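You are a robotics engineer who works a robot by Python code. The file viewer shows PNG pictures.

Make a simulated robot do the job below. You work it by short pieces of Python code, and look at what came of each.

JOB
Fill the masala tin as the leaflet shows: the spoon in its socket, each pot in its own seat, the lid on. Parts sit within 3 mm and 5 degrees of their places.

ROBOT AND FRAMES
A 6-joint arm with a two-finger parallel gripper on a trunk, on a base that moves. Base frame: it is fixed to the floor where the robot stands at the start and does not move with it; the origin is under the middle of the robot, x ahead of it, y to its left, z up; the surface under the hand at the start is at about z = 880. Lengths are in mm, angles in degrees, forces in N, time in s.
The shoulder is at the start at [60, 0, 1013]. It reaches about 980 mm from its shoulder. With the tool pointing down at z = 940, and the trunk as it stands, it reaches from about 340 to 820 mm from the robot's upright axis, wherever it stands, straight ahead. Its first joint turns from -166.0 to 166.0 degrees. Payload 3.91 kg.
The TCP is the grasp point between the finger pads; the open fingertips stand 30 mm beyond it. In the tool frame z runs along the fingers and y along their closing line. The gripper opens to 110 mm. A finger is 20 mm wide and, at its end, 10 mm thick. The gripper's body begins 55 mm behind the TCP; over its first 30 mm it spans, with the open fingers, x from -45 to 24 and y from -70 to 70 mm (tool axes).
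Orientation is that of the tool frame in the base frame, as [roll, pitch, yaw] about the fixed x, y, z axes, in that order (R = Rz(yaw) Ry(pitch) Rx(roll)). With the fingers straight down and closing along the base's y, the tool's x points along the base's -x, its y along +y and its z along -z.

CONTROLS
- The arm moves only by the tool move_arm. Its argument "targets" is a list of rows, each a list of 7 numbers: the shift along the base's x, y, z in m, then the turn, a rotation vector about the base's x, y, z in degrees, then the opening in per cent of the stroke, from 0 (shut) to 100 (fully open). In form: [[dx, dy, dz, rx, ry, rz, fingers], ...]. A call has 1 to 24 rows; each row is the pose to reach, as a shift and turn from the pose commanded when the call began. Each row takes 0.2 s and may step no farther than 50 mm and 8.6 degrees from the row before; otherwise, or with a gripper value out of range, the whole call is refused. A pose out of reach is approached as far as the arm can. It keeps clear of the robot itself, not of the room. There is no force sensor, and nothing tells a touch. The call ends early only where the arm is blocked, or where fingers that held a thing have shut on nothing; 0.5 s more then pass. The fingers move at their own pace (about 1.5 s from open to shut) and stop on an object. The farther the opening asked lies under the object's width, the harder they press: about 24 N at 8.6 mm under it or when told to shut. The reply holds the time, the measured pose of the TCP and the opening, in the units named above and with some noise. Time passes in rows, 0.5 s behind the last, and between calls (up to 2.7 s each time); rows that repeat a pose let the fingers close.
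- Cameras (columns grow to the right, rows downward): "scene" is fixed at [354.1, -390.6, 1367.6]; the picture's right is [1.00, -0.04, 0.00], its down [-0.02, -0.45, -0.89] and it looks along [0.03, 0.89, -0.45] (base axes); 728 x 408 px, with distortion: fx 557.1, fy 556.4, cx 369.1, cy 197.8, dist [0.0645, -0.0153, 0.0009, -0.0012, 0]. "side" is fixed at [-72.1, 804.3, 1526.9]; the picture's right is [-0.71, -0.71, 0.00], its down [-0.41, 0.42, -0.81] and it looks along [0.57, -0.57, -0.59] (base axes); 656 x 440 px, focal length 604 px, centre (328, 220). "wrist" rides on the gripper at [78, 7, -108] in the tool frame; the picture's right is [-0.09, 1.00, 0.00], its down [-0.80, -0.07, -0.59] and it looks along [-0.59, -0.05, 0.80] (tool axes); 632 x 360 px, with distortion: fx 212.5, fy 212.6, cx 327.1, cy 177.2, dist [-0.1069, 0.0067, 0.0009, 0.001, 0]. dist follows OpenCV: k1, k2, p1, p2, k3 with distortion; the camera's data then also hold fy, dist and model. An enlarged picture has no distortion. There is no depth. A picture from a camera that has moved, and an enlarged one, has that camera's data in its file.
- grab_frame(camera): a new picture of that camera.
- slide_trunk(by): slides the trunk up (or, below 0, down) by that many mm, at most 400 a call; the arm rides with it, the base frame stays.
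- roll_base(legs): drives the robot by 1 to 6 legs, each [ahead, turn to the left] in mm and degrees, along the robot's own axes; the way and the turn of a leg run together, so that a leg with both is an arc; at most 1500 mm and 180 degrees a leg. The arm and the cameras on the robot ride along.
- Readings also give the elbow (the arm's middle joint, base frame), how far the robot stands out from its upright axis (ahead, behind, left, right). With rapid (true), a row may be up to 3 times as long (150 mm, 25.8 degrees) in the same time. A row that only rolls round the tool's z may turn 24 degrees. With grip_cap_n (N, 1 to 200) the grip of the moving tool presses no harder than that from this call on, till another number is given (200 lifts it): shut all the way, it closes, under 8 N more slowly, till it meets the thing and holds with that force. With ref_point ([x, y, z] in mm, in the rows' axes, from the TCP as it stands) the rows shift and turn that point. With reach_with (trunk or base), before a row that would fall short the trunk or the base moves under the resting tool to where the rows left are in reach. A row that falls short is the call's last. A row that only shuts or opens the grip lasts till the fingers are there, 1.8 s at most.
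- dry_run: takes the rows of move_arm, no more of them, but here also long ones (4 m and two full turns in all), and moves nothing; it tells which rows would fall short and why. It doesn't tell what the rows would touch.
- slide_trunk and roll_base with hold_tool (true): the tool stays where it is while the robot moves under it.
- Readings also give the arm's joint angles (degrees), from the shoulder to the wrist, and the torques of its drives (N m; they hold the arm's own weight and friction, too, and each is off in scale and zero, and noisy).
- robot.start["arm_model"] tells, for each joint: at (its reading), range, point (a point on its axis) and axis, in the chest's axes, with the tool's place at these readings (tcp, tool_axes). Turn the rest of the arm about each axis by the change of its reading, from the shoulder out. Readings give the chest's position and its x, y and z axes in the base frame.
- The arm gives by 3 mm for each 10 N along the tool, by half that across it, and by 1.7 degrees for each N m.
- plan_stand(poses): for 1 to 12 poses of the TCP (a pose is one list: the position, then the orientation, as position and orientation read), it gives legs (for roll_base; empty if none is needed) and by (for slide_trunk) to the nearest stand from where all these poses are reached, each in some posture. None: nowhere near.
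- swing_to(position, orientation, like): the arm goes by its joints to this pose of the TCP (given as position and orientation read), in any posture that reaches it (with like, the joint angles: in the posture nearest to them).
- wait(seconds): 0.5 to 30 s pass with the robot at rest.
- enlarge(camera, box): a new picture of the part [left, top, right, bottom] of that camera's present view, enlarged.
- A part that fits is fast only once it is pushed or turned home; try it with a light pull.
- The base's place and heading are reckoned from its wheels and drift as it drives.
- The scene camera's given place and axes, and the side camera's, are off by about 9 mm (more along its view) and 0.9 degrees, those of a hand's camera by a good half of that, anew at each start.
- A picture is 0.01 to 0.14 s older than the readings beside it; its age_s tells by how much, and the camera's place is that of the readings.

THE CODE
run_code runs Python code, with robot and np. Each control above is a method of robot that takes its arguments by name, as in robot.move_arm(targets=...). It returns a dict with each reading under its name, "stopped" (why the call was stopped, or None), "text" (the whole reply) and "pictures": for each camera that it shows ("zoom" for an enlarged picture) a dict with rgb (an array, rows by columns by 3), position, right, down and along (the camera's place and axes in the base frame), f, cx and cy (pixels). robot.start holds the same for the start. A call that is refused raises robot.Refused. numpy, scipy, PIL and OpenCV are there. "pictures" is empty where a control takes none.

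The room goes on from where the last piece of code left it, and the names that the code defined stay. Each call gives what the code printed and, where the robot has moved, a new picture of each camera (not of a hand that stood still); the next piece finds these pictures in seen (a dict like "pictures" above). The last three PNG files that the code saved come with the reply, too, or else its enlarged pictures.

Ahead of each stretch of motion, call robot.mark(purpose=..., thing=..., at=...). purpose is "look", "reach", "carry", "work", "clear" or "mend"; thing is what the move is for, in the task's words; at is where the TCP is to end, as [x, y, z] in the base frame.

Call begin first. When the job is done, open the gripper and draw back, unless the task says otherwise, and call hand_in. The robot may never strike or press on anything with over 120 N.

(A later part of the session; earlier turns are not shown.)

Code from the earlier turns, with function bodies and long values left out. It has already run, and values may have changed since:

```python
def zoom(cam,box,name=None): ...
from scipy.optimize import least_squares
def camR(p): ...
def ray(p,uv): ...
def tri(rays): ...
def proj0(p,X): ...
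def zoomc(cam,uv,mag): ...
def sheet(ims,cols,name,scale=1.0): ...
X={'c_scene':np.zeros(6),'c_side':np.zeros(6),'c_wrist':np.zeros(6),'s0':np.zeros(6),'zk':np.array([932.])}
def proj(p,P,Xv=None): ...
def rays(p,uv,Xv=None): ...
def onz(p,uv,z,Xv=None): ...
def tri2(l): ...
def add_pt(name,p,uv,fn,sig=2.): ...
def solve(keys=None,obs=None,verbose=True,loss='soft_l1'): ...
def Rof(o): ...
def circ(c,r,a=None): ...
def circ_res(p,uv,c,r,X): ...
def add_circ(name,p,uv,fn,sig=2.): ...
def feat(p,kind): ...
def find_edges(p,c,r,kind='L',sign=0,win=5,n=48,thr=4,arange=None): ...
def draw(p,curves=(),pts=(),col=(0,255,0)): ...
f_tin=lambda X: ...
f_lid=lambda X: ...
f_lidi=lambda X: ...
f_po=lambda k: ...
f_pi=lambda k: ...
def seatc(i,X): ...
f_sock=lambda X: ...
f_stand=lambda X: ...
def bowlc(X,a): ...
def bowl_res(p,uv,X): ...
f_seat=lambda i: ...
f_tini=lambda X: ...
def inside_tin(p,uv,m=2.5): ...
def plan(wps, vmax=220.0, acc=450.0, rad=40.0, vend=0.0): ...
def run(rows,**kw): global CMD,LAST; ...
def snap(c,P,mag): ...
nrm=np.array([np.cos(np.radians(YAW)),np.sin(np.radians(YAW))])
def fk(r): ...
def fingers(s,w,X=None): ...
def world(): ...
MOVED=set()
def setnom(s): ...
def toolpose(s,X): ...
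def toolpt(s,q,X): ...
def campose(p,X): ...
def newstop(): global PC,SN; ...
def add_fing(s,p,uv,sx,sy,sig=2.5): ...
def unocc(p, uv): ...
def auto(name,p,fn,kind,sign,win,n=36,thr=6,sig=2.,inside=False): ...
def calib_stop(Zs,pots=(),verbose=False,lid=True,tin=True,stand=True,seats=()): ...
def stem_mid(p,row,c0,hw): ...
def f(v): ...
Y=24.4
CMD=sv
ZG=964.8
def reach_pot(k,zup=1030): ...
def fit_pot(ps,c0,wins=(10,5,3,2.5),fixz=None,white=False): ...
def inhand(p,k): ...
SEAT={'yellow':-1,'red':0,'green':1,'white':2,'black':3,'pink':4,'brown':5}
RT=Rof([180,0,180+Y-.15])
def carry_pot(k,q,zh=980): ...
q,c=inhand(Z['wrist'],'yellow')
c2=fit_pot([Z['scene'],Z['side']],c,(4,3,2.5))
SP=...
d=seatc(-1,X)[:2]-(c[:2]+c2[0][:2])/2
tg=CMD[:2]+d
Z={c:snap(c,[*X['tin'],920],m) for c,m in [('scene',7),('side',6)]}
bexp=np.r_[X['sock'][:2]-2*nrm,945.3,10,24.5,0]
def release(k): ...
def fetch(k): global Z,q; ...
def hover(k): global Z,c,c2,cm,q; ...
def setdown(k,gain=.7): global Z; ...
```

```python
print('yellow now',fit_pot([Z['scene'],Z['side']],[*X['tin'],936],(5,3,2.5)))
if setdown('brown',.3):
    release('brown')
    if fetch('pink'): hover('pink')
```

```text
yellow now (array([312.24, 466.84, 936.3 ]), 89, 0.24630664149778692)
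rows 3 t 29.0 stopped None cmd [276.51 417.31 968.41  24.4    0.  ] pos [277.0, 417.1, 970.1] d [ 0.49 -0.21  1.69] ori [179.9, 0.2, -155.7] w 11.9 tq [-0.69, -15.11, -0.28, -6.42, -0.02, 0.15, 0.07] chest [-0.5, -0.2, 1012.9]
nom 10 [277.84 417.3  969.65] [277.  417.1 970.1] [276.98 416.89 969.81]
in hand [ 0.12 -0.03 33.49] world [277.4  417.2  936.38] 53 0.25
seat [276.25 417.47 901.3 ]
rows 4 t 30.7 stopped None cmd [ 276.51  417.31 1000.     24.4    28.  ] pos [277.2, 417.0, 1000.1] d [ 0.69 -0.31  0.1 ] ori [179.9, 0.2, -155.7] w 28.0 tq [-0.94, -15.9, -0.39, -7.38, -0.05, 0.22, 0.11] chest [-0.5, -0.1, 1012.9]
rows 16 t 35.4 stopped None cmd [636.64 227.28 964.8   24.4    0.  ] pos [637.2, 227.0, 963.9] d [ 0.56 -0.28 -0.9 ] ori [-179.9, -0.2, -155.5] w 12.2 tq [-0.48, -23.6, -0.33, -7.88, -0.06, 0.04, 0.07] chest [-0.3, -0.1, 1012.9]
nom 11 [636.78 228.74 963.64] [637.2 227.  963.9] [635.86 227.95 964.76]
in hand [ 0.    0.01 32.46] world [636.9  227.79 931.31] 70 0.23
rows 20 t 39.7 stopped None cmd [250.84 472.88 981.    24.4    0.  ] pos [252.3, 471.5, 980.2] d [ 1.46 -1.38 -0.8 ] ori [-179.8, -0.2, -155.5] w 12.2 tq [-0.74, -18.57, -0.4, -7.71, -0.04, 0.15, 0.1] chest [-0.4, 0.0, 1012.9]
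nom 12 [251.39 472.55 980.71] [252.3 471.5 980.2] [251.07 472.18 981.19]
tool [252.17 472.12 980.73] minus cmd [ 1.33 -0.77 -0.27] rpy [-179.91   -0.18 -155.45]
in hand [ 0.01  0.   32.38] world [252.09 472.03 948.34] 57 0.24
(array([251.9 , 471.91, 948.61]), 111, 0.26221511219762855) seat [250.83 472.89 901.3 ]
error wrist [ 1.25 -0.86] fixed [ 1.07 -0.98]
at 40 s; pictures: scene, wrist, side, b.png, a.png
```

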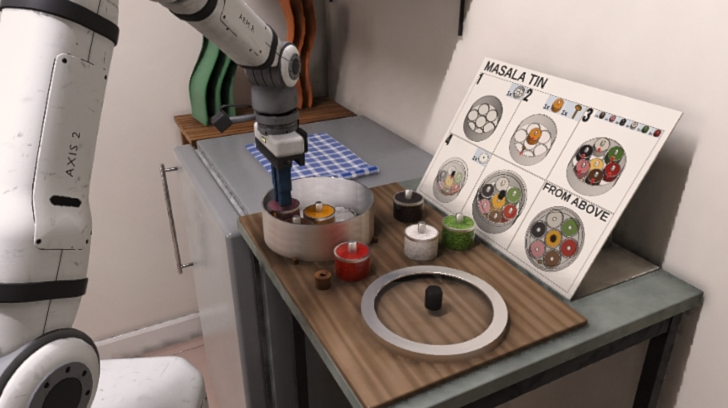

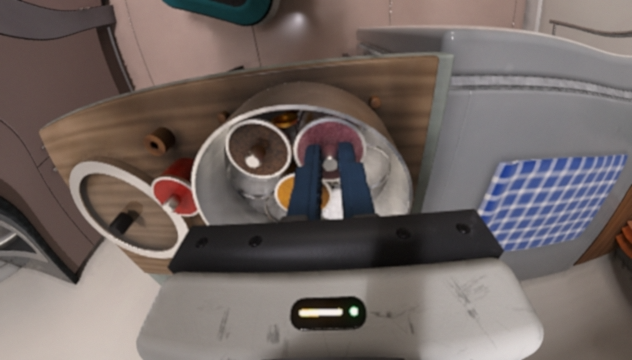

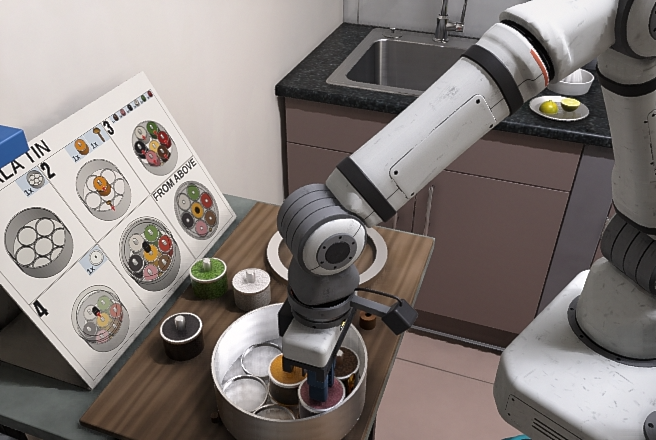

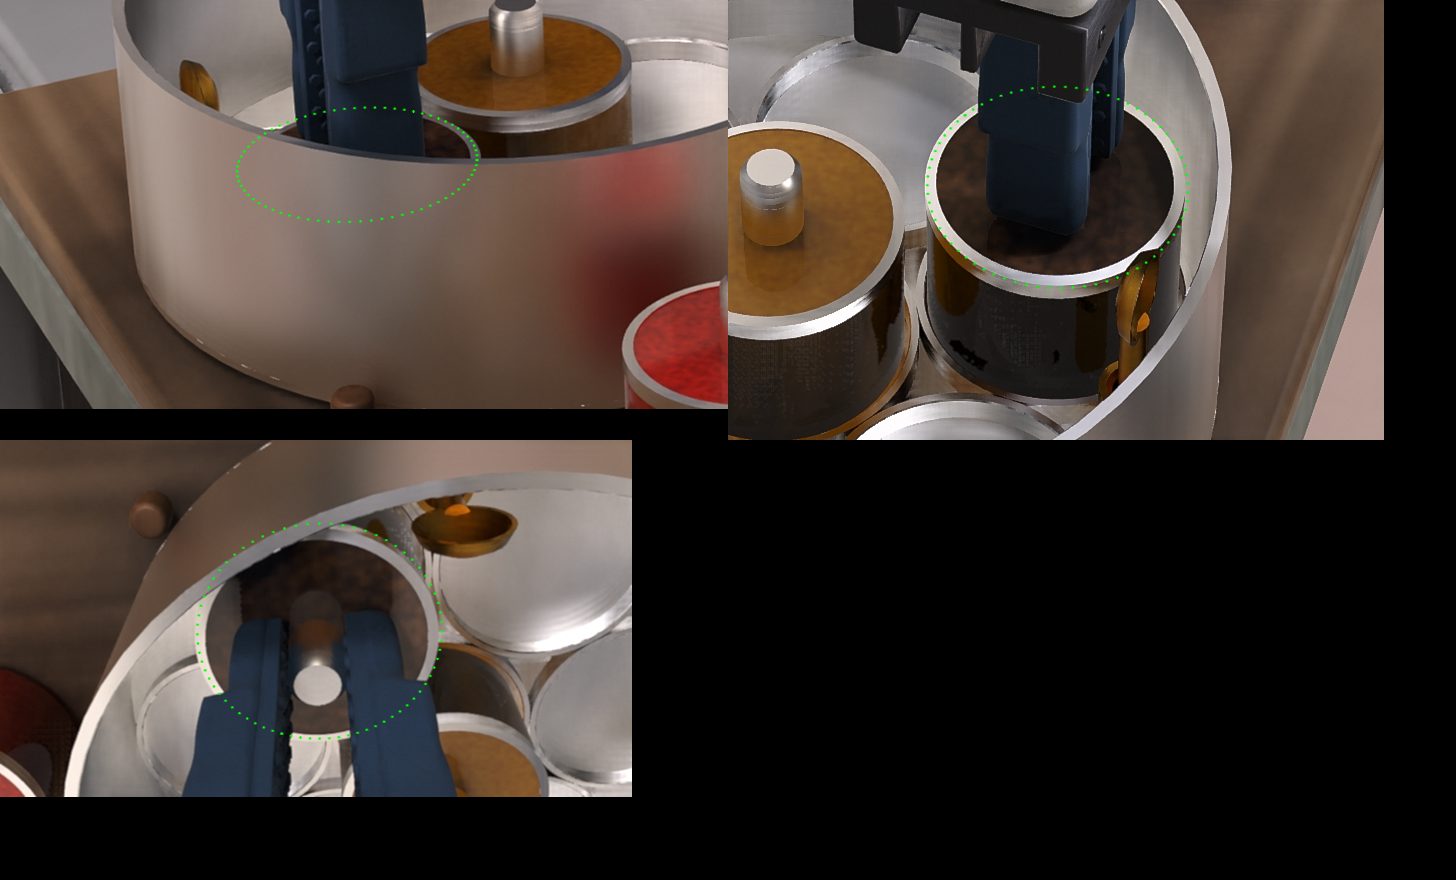

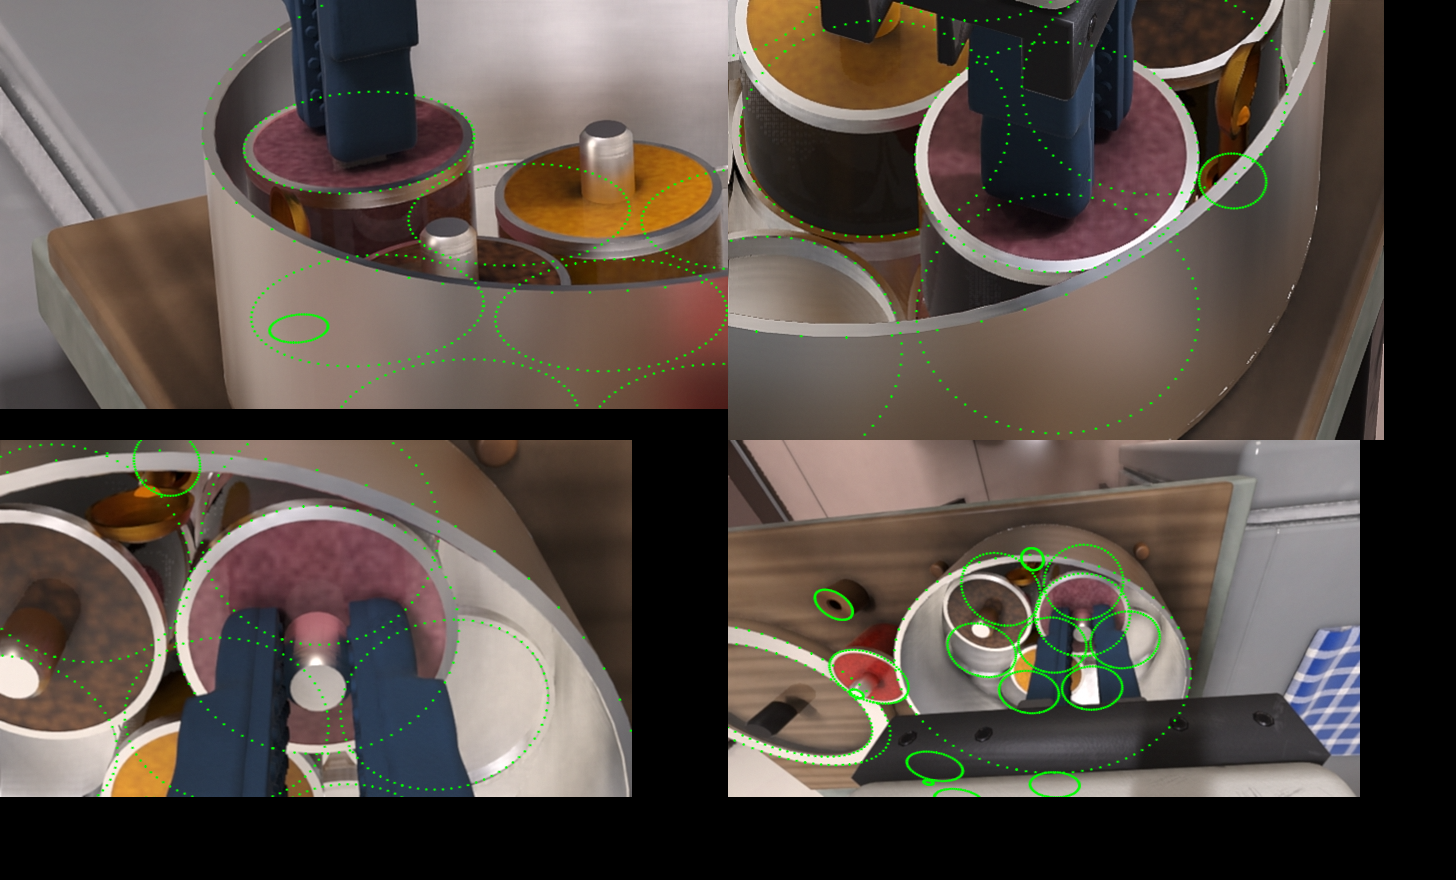

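```python
if setdown('pink',.85):
    release('pink')
    if fetch('black'): hover('black')
```

```text
rows 3 t 40.5 stopped None cmd [249.85 473.66 967.92  24.4    0.  ] pos [251.6, 471.9, 968.8] d [ 1.75 -1.76  0.88] ori [-179.9, -0.2, -155.5] w 12.2 tq [0.03, -16.98, -0.41, -6.85, 0.02, 0.0, 0.02] chest [-0.6, -0.3, 1013.0]
nom 13 [251.02 473.24 967.44] [251.6 471.9 968.8] [250.87 471.88 968.79]
in hand [-0.08 -0.05 32.47] world [251.36 472.49 935.64] 48 0.25
seat [250.83 472.89 901.3 ]
rows 4 t 42.2 stopped None cmd [ 249.85  473.66 1000.     24.4    28.  ] pos [249.4, 473.1, 998.5] d [-0.45 -0.56 -1.5 ] ori [-179.9, -0.2, -155.5] w 28.0 tq [-0.48, -17.58, -0.36, -7.34, -0.06, 0.16, 0.06] chest [-0.6, -0.2, 1012.9]
rows 12 t 45.8 stopped None cmd [473.16 519.76 964.8   24.4    0.  ] pos [473.8, 520.2, 964.5] d [ 0.64  0.44 -0.3 ] ori [-179.8, 0.0, -155.4] w 11.9 tq [-0.06, -25.43, -0.33, -8.12, 0.05, 0.14, 0.05] chest [-0.4, -0.1, 1012.9]
nom 14 [472.06 519.68 962.18] [473.8 520.2 964.5] [473.72 519.36 963.99]
in hand [ 0.14  0.02 31.71] world [472.78 519.78 931.63] 67 0.22
rows 14 t 49.0 stopped None cmd [286.26 522.64 981.    24.4    0.  ] pos [286.8, 521.7, 981.9] d [ 0.54 -0.94  0.9 ] ori [-179.8, 0.0, -155.4] w 11.9 tq [-0.78, -22.29, -0.32, -7.91, -0.1, 0.18, 0.1] chest [-0.4, 0.1, 1012.9]
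nom 15 [286.07 523.35 981.21] [286.8 521.7 981.9] [285.97 522.31 981.19]
tool [286.76 522.5  981.26] minus cmd [ 0.5  -0.14  0.26] rpy [-179.78   -0.01 -155.39]
in hand [ 0.2   0.02 31.53] world [286.61 522.32 949.73] 53 0.23
(array([286.46, 521.92, 949.35]), 110, 0.2647452367767575) seat [286.12 522.6  901.3 ]
error wrist [ 0.49 -0.28] fixed [ 0.34 -0.68]
at 49 s; pictures: scene, wrist, side, b.png, a.png
```

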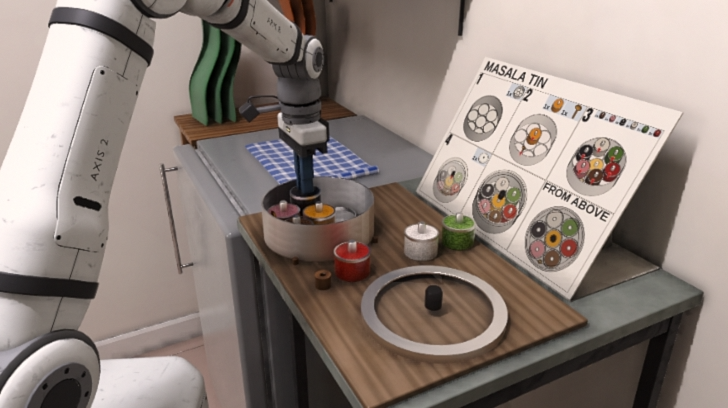

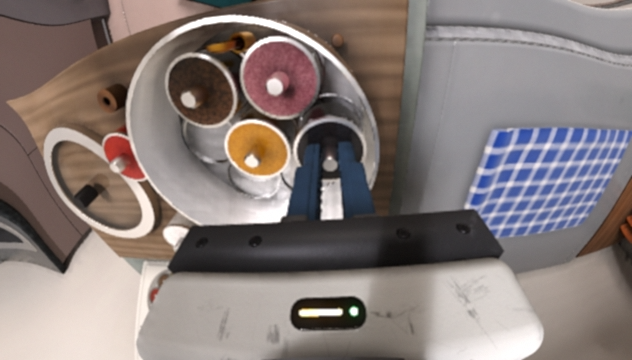

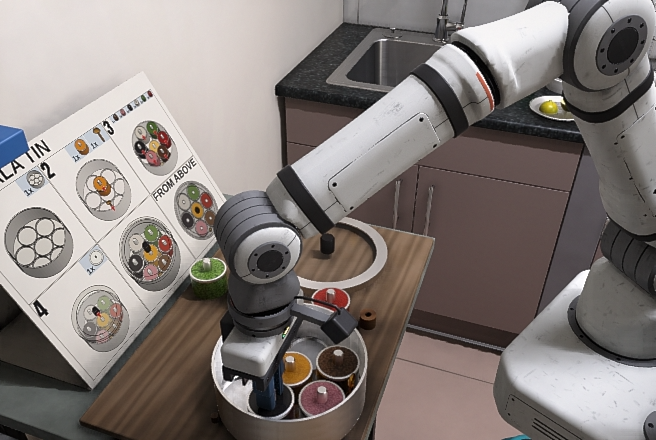

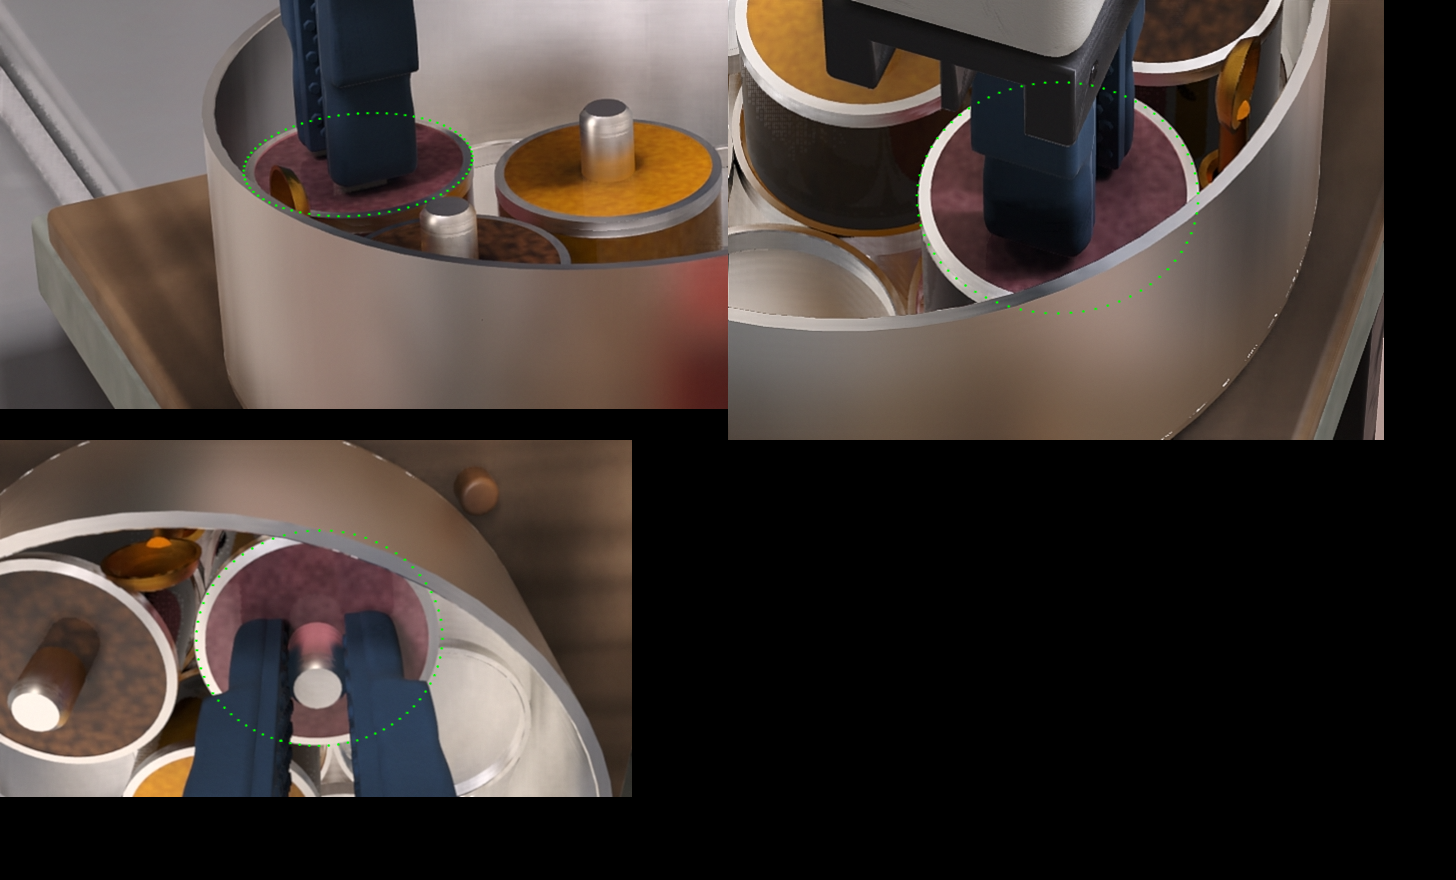

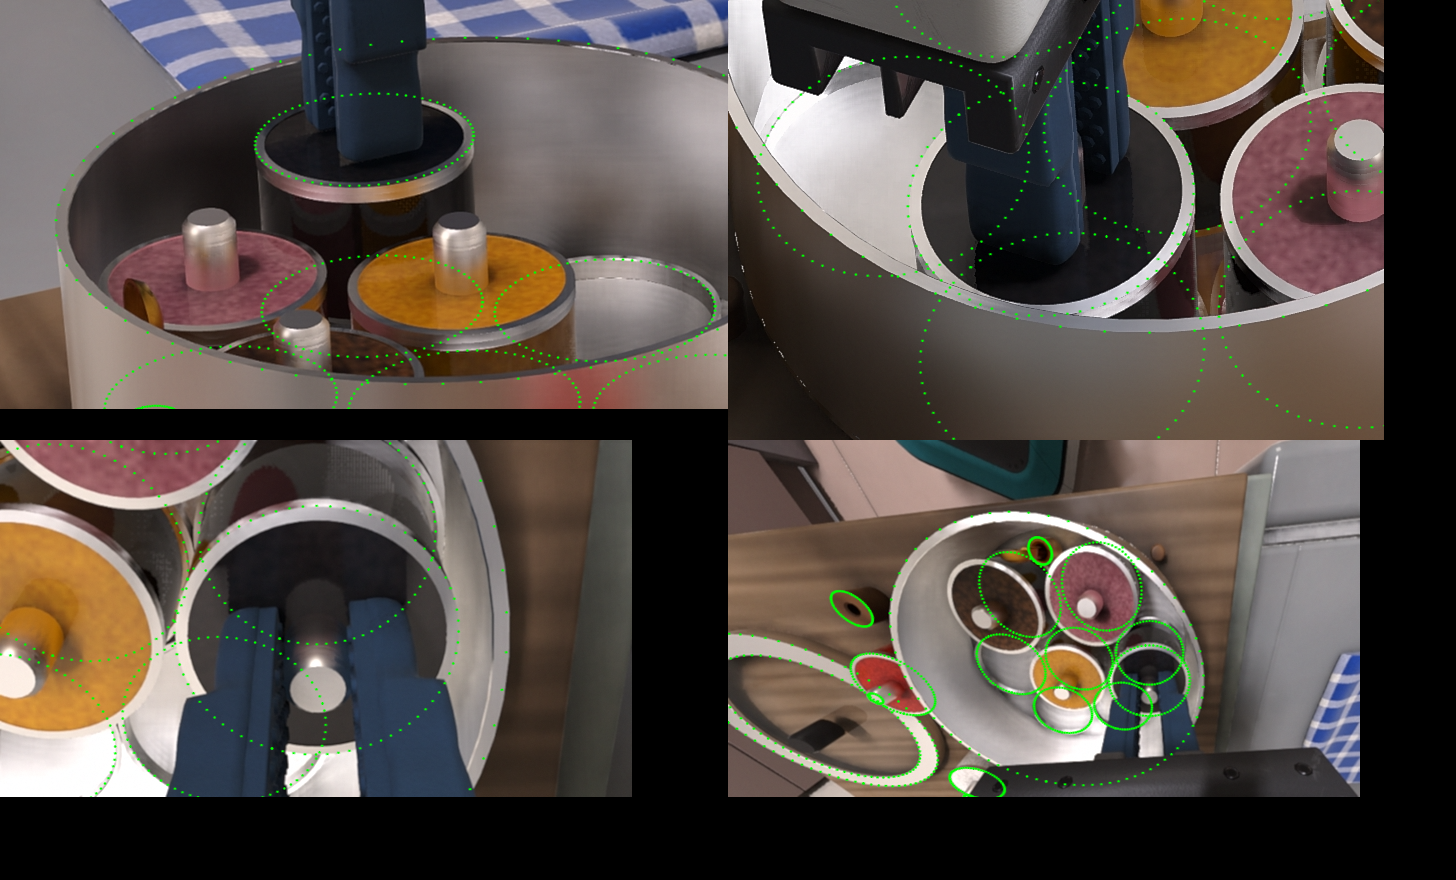

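```python
print('pink now',fit_pot([Z['scene'],Z['side']],[*seatc(4,X)[:2],936],(5,3,2.5)))
if setdown('black',1.0):
    release('black')
    if fetch('white'): hover('white')
```

```text
pink now (array([251.28, 472.18, 935.96]), 104, 0.25953267155073445)
rows 3 t 49.8 stopped None cmd [285.84 523.12 966.86  24.4    0.  ] pos [285.9, 521.6, 968.9] d [ 0.06 -1.52  2.04] ori [-180.0, 0.1, -155.4] w 11.9 tq [0.1, -20.4, -0.31, -6.37, -0.09, 0.34, 0.09] chest [-0.5, -0.2, 1013.0]
nom 16 [285.01 521.52 967.66] [285.9 521.6 968.9] [284.68 521.77 967.9 ]
in hand [ 0.16  0.   31.62] world [285.33 521.49 936.66] 53 0.24
seat [286.12 522.6  901.3 ]
rows 4 t 51.5 stopped None cmd [ 285.84  523.12 1000.     24.4    28.  ] pos [287.4, 522.5, 998.5] d [ 1.56 -0.62 -1.5 ] ori [-179.9, 0.0, -155.4] w 28.1 tq [-0.41, -20.69, -0.38, -7.85, -0.02, 0.13, 0.06] chest [-0.4, -0.1, 1012.9]
rows 12 t 55.2 stopped None cmd [479.11 391.36 964.8   24.4    0.  ] pos [479.6, 391.1, 964.5] d [ 0.49 -0.26 -0.3 ] ori [179.8, -0.1, -155.6] w 11.8 tq [-0.1, -21.3, -0.34, -7.46, 0.01, 0.11, 0.05] chest [-0.4, -0.1, 1012.9]
nom 17 [479.43 391.04 963.88] [479.6 391.1 964.5] [479.39 390.75 965.64]
in hand [ 0.51 -0.04 32.9 ] world [478.95 390.87 931.29] 62 0.24
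rows 14 t 58.3 stopped None cmd [347.27 517.15 981.    24.4    0.  ] pos [346.8, 516.3, 981.3] d [-0.47 -0.85  0.3 ] ori [-179.9, -0.1, -155.6] w 11.8 tq [-0.03, -22.52, -0.31, -7.81, -0.07, 0.1, 0.03] chest [-0.4, -0.1, 1012.9]
nom 18 [345.24 516.08 982.  ] [346.8 516.3 981.3] [345.87 516.24 981.98]
tool [345.89 516.5  981.72] minus cmd [-1.37 -0.65  0.72] rpy [-179.84   -0.07 -155.56]
in hand [ 0.74 -0.   32.36] world [345.23 516.09 949.37] 40 0.22
(array([345.7 , 516.65, 949.27]), 93, 0.2550013176689203) seat [346.81 516.9  901.3 ]
error wrist [-1.59 -0.81] fixed [-1.11 -0.25]
at 58 s; pictures: scene, wrist, side, b.png, a.png
```

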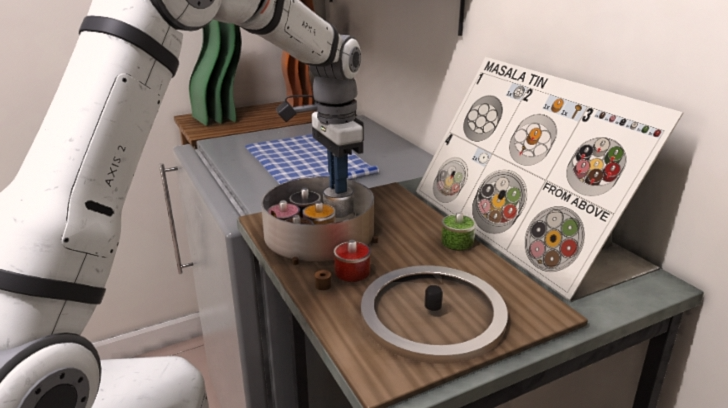

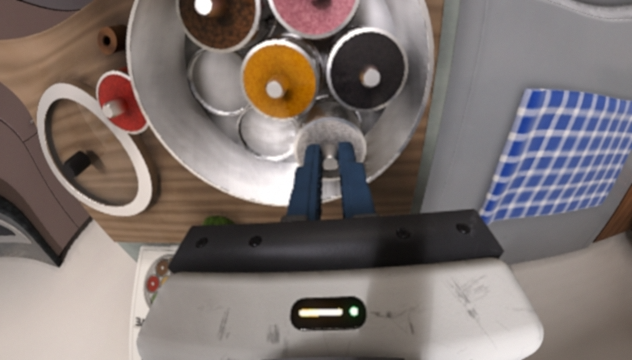

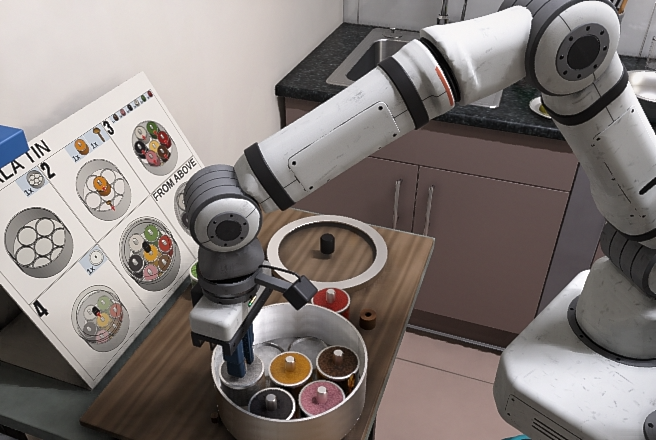

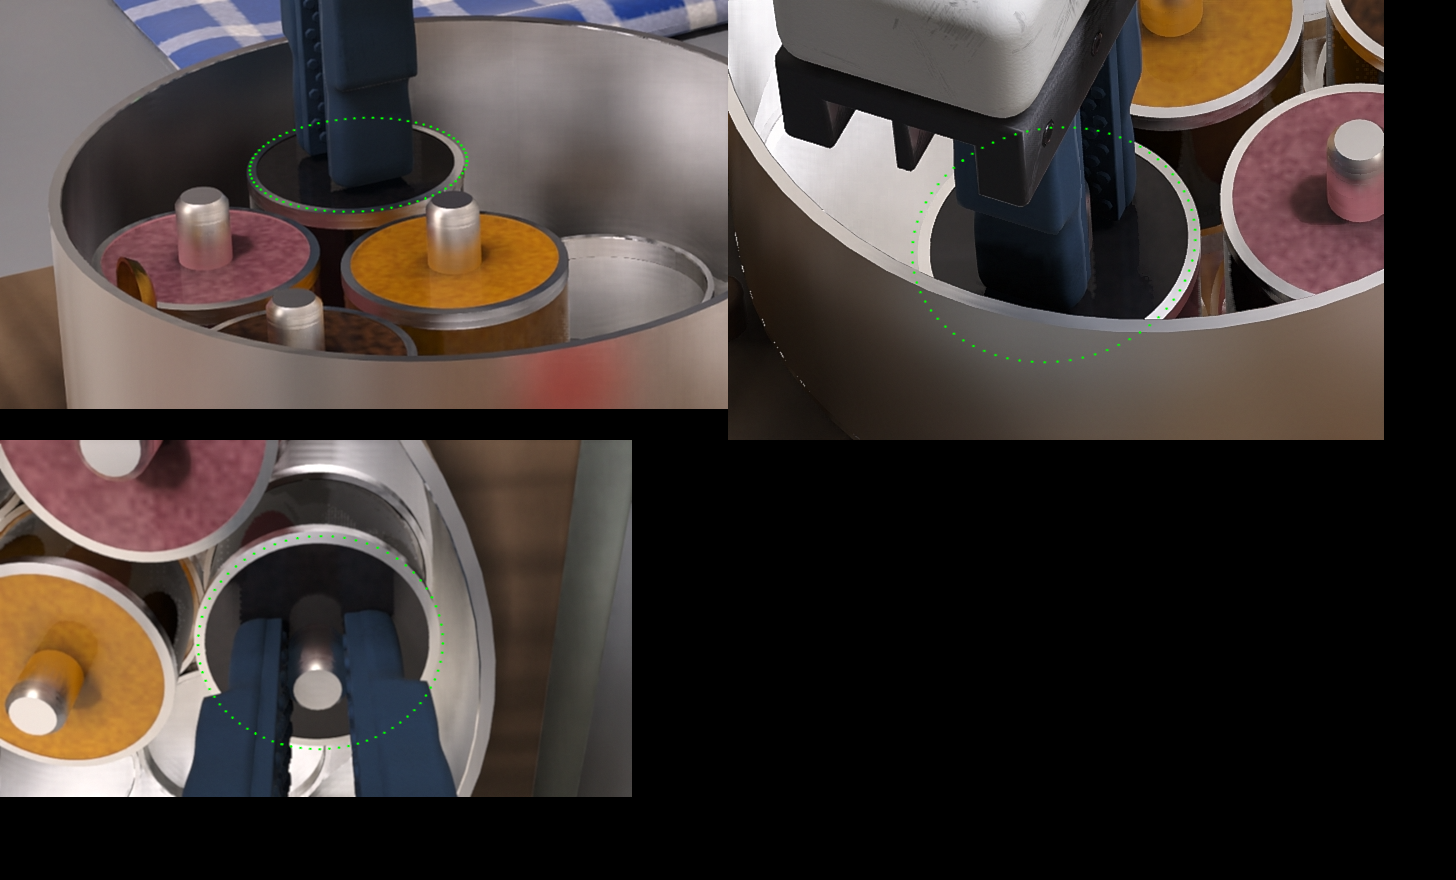

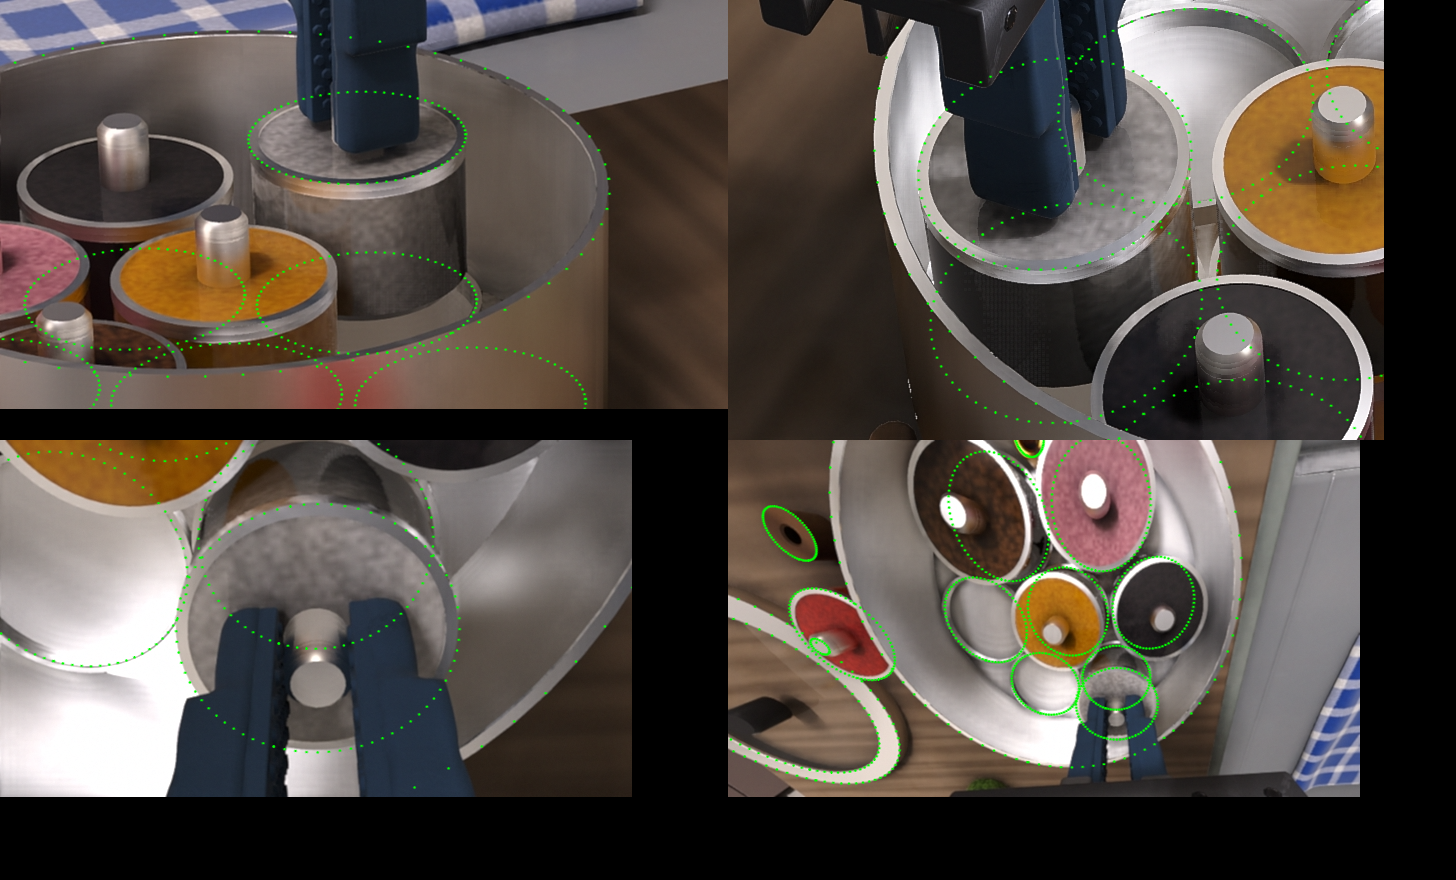

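```python
print('black now',fit_pot([Z['scene'],Z['side']],[*seatc(3,X)[:2],936],(6,3,2.5)))
cm=c2[0].copy()
if setdown('white',1.0):
    release('white')
    if fetch('green'): hover('green')
```

```text
black now (array([285.43, 521.87, 936.18]), 146, 0.4965759312344679)
rows 3 t 59.2 stopped None cmd [348.38 517.4  967.13  24.4    0.  ] pos [348.1, 516.7, 969.7] d [-0.28 -0.7   2.57] ori [180.0, -0.1, -155.6] w 11.8 tq [-0.12, -20.79, -0.4, -6.77, -0.05, -0.11, 0.06] chest [-0.5, -0.2, 1013.0]
nom 19 [347.43 517.   969.33] [348.1 516.7 969.7] [347.2  516.59 969.21]
in hand [ 0.67  0.   32.59] world [347.13 516.55 936.92] 43 0.24
seat [346.81 516.9  901.3 ]
rows 4 t 60.8 stopped None cmd [ 348.38  517.4  1000.     24.4    28.  ] pos [348.1, 517.0, 1000.1] d [-0.28 -0.4   0.1 ] ori [180.0, 0.0, -155.6] w 28.0 tq [-0.43, -21.51, -0.33, -7.92, -0.06, 0.22, 0.08] chest [-0.5, -0.3, 1012.9]
rows 11 t 64.5 stopped None cmd [545.99 420.96 964.8   24.4    0.  ] pos [546.6, 419.9, 964.4] d [ 0.61 -1.06 -0.4 ] ori [179.9, 0.0, -155.4] w 11.9 tq [-0.52, -24.26, -0.38, -7.98, -0.07, 0.14, 0.07] chest [-0.4, -0.2, 1012.9]
nom 20 [547.01 420.72 963.13] [546.6 419.9 964.4] [546.66 420.14 964.31]
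in hand [ 0.49  0.   31.54] world [546.41 420.14 932.22] 68 0.22
rows 14 t 67.7 stopped None cmd [372.67 461.69 981.    24.4    0.  ] pos [372.1, 461.7, 980.1] d [-0.57  0.01 -0.9 ] ori [179.9, 0.0, -155.4] w 11.9 tq [-0.25, -21.34, -0.36, -7.44, -0.02, 0.06, 0.05] chest [-0.4, -0.1, 1012.9]
nom 21 [372.33 462.22 980.26] [372.1 461.7 980.1] [372.34 461.17 980.48]
tool [372.32 462.34 981.16] minus cmd [-0.34  0.65  0.16] rpy [ 179.94    0.12 -155.49]
in hand [ 0.48  0.   31.52] world [371.93 462.2  949.64] 51 0.26
(array([372.06, 461.97, 948.9 ]), 106, 0.2502927500469629) seat [372.23 461.49 901.3 ]
error wrist [-0.3   0.71] fixed [-0.16  0.48]
at 68 s; pictures: scene, wrist, side, b.png, a.png
```

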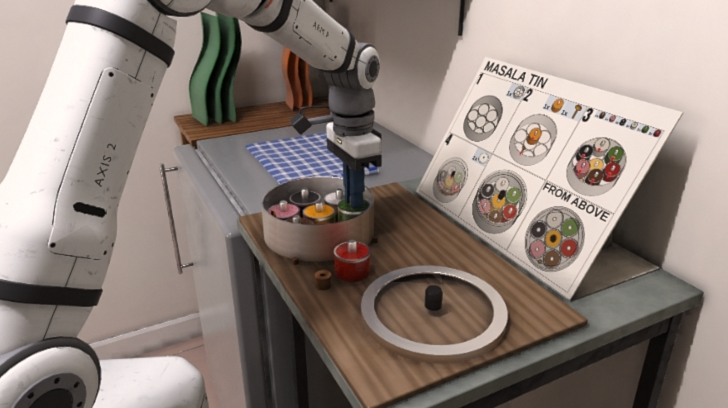

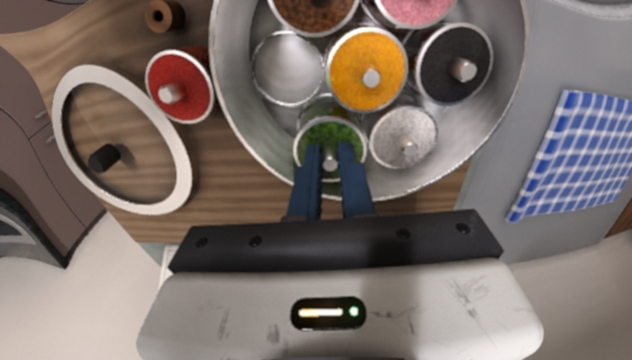

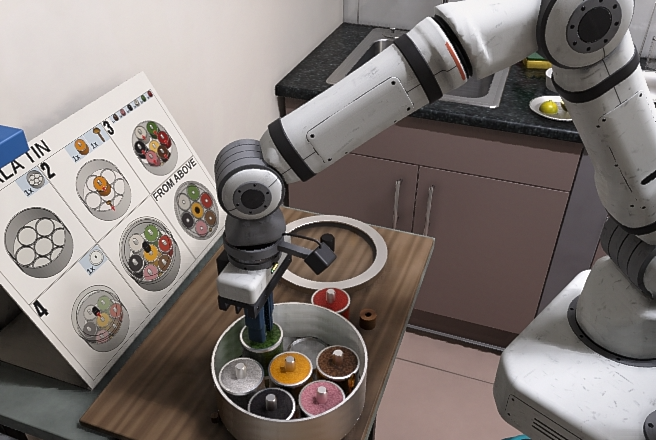

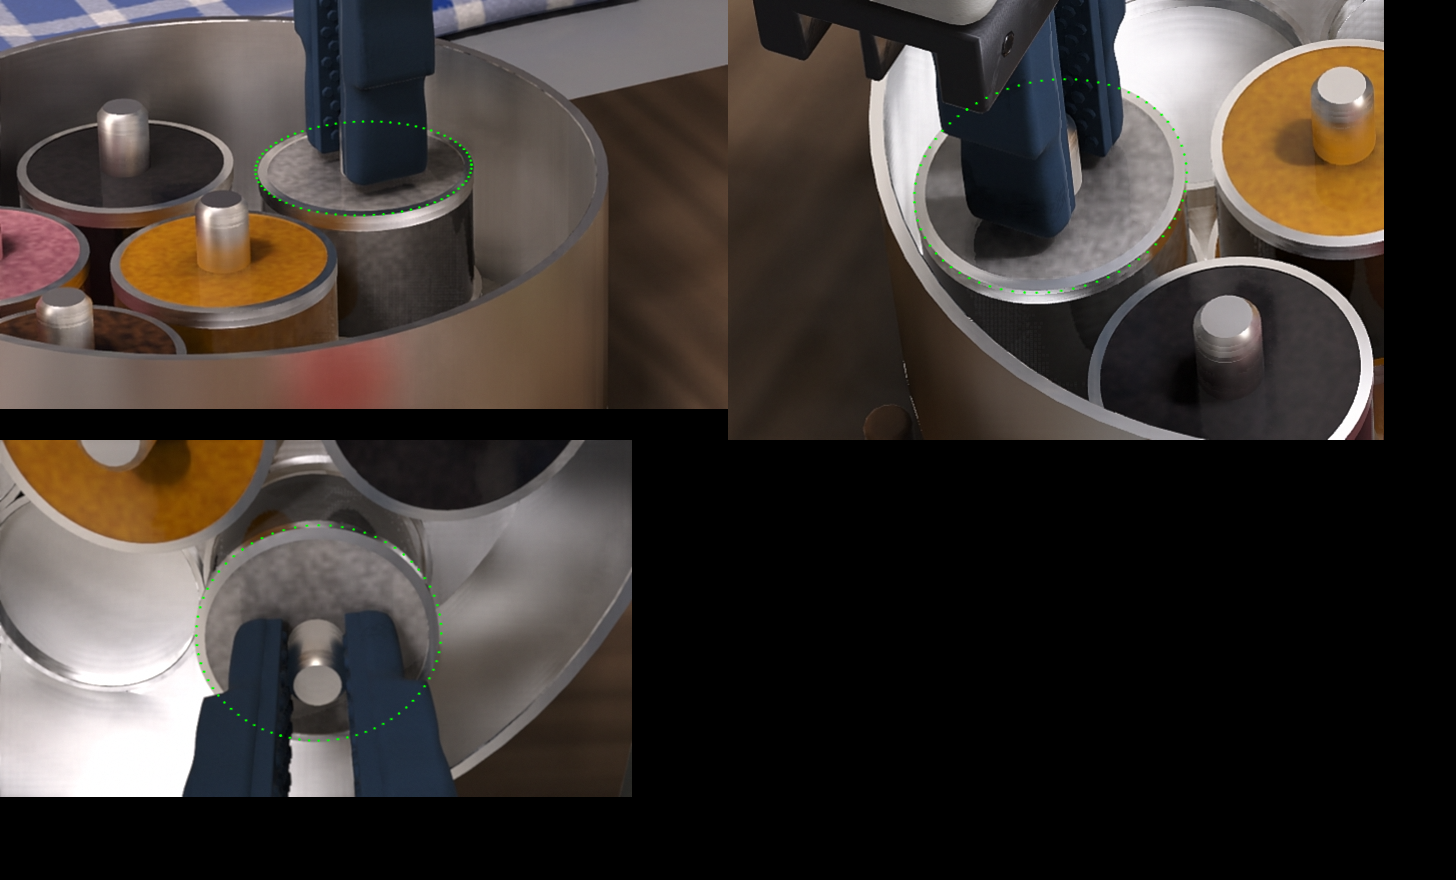

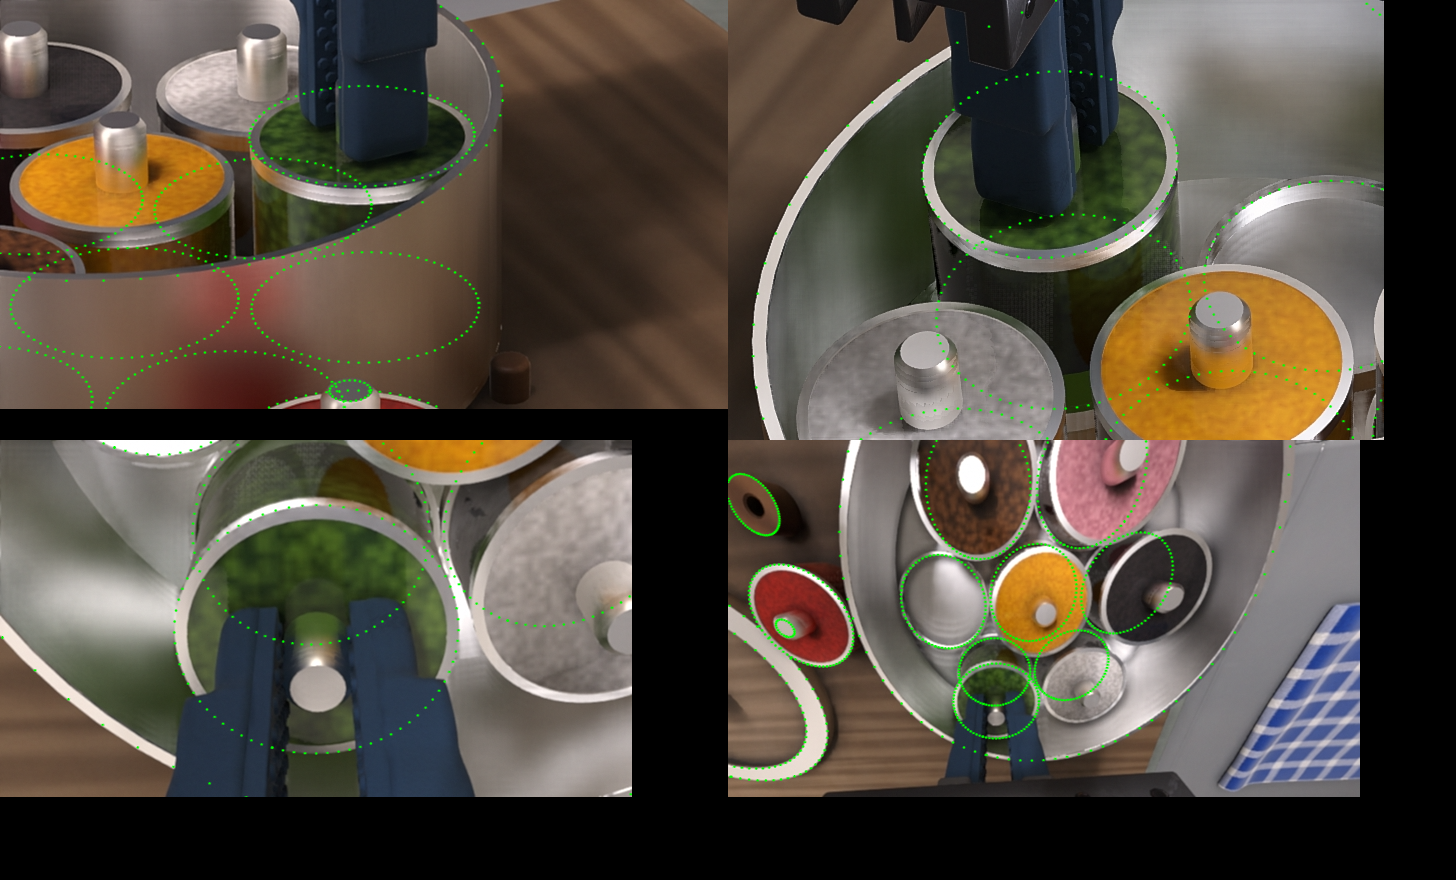

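```python
print('white now',fit_pot([Z['scene'],Z['side']],[*seatc(2,X)[:2],936],(4,3,2.5),white=True))
if setdown('green',.2):
    release('green')
    if fetch('red'): hover('red')
```

```text
white now (array([347.51, 516.62, 936.13]), 95, 0.4943289526086978)
rows 3 t 68.6 stopped None cmd [372.72 461.57 967.13  24.4    0.  ] pos [373.0, 462.0, 968.0] d [0.28 0.43 0.87] ori [179.9, 0.0, -155.4] w 11.9 tq [-0.62, -19.68, -0.4, -6.62, -0.17, 0.06, 0.13] chest [-0.5, -0.2, 1012.9]
nom 22 [372.61 463.3  968.67] [373. 462. 968.] [372.55 461.55 967.67]
in hand [ 0.43 -0.02 31.64] world [372.44 462.49 936.7 ] 51 0.21
seat [372.23 461.49 901.3 ]
rows 4 t 70.3 stopped None cmd [ 372.72  461.57 1000.     24.4    28.  ] pos [372.8, 461.4, 1000.2] d [ 0.08 -0.17  0.2 ] ori [179.8, 0.1, -155.4] w 28.1 tq [-0.54, -20.14, -0.38, -7.59, -0.06, 0.17, 0.08] chest [-0.5, -0.2, 1012.9]
rows 9 t 73.3 stopped None cmd [365.75 338.66 964.8   24.4    0.  ] pos [366.7, 337.8, 964.6] d [ 0.95 -0.86 -0.2 ] ori [179.9, 0.1, -155.4] w 12.2 tq [-0.64, -15.45, -0.37, -6.81, -0.14, 0.17, 0.14] chest [-0.5, -0.2, 1012.9]
nom 23 [366.11 338.36 963.04] [366.7 337.8 964.6] [365.96 338.49 965.06]
in hand [ 0.5   0.   32.34] world [365.99 337.92 931.48] 70 0.25
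rows 11 t 75.9 stopped None cmd [337.4  411.98 981.    24.4    0.  ] pos [337.6, 410.5, 979.7] d [ 0.2  -1.48 -1.3 ] ori [179.9, 0.1, -155.4] w 12.2 tq [-0.58, -18.08, -0.31, -7.14, -0.08, 0.04, 0.09] chest [-0.4, 0.0, 1012.9]
nom 24 [336.53 411.62 978.6 ] [337.6 410.5 979.7] [336.88 410.48 979.25]
tool [337.59 411.22 979.8 ] minus cmd [ 0.18 -0.76 -1.2 ] rpy [ 179.94    0.1  -155.46]
in hand [ 0.46 -0.01 32.44] world [337.21 411.08 947.36] 66 0.25
(array([336.89, 410.91, 947.5 ]), 105, 0.2583471213321149) seat [336.94 411.77 901.3 ]
error wrist [ 0.27 -0.7 ] fixed [-0.05 -0.86]
at 76 s; pictures: scene, wrist, side, b.png, a.png
```

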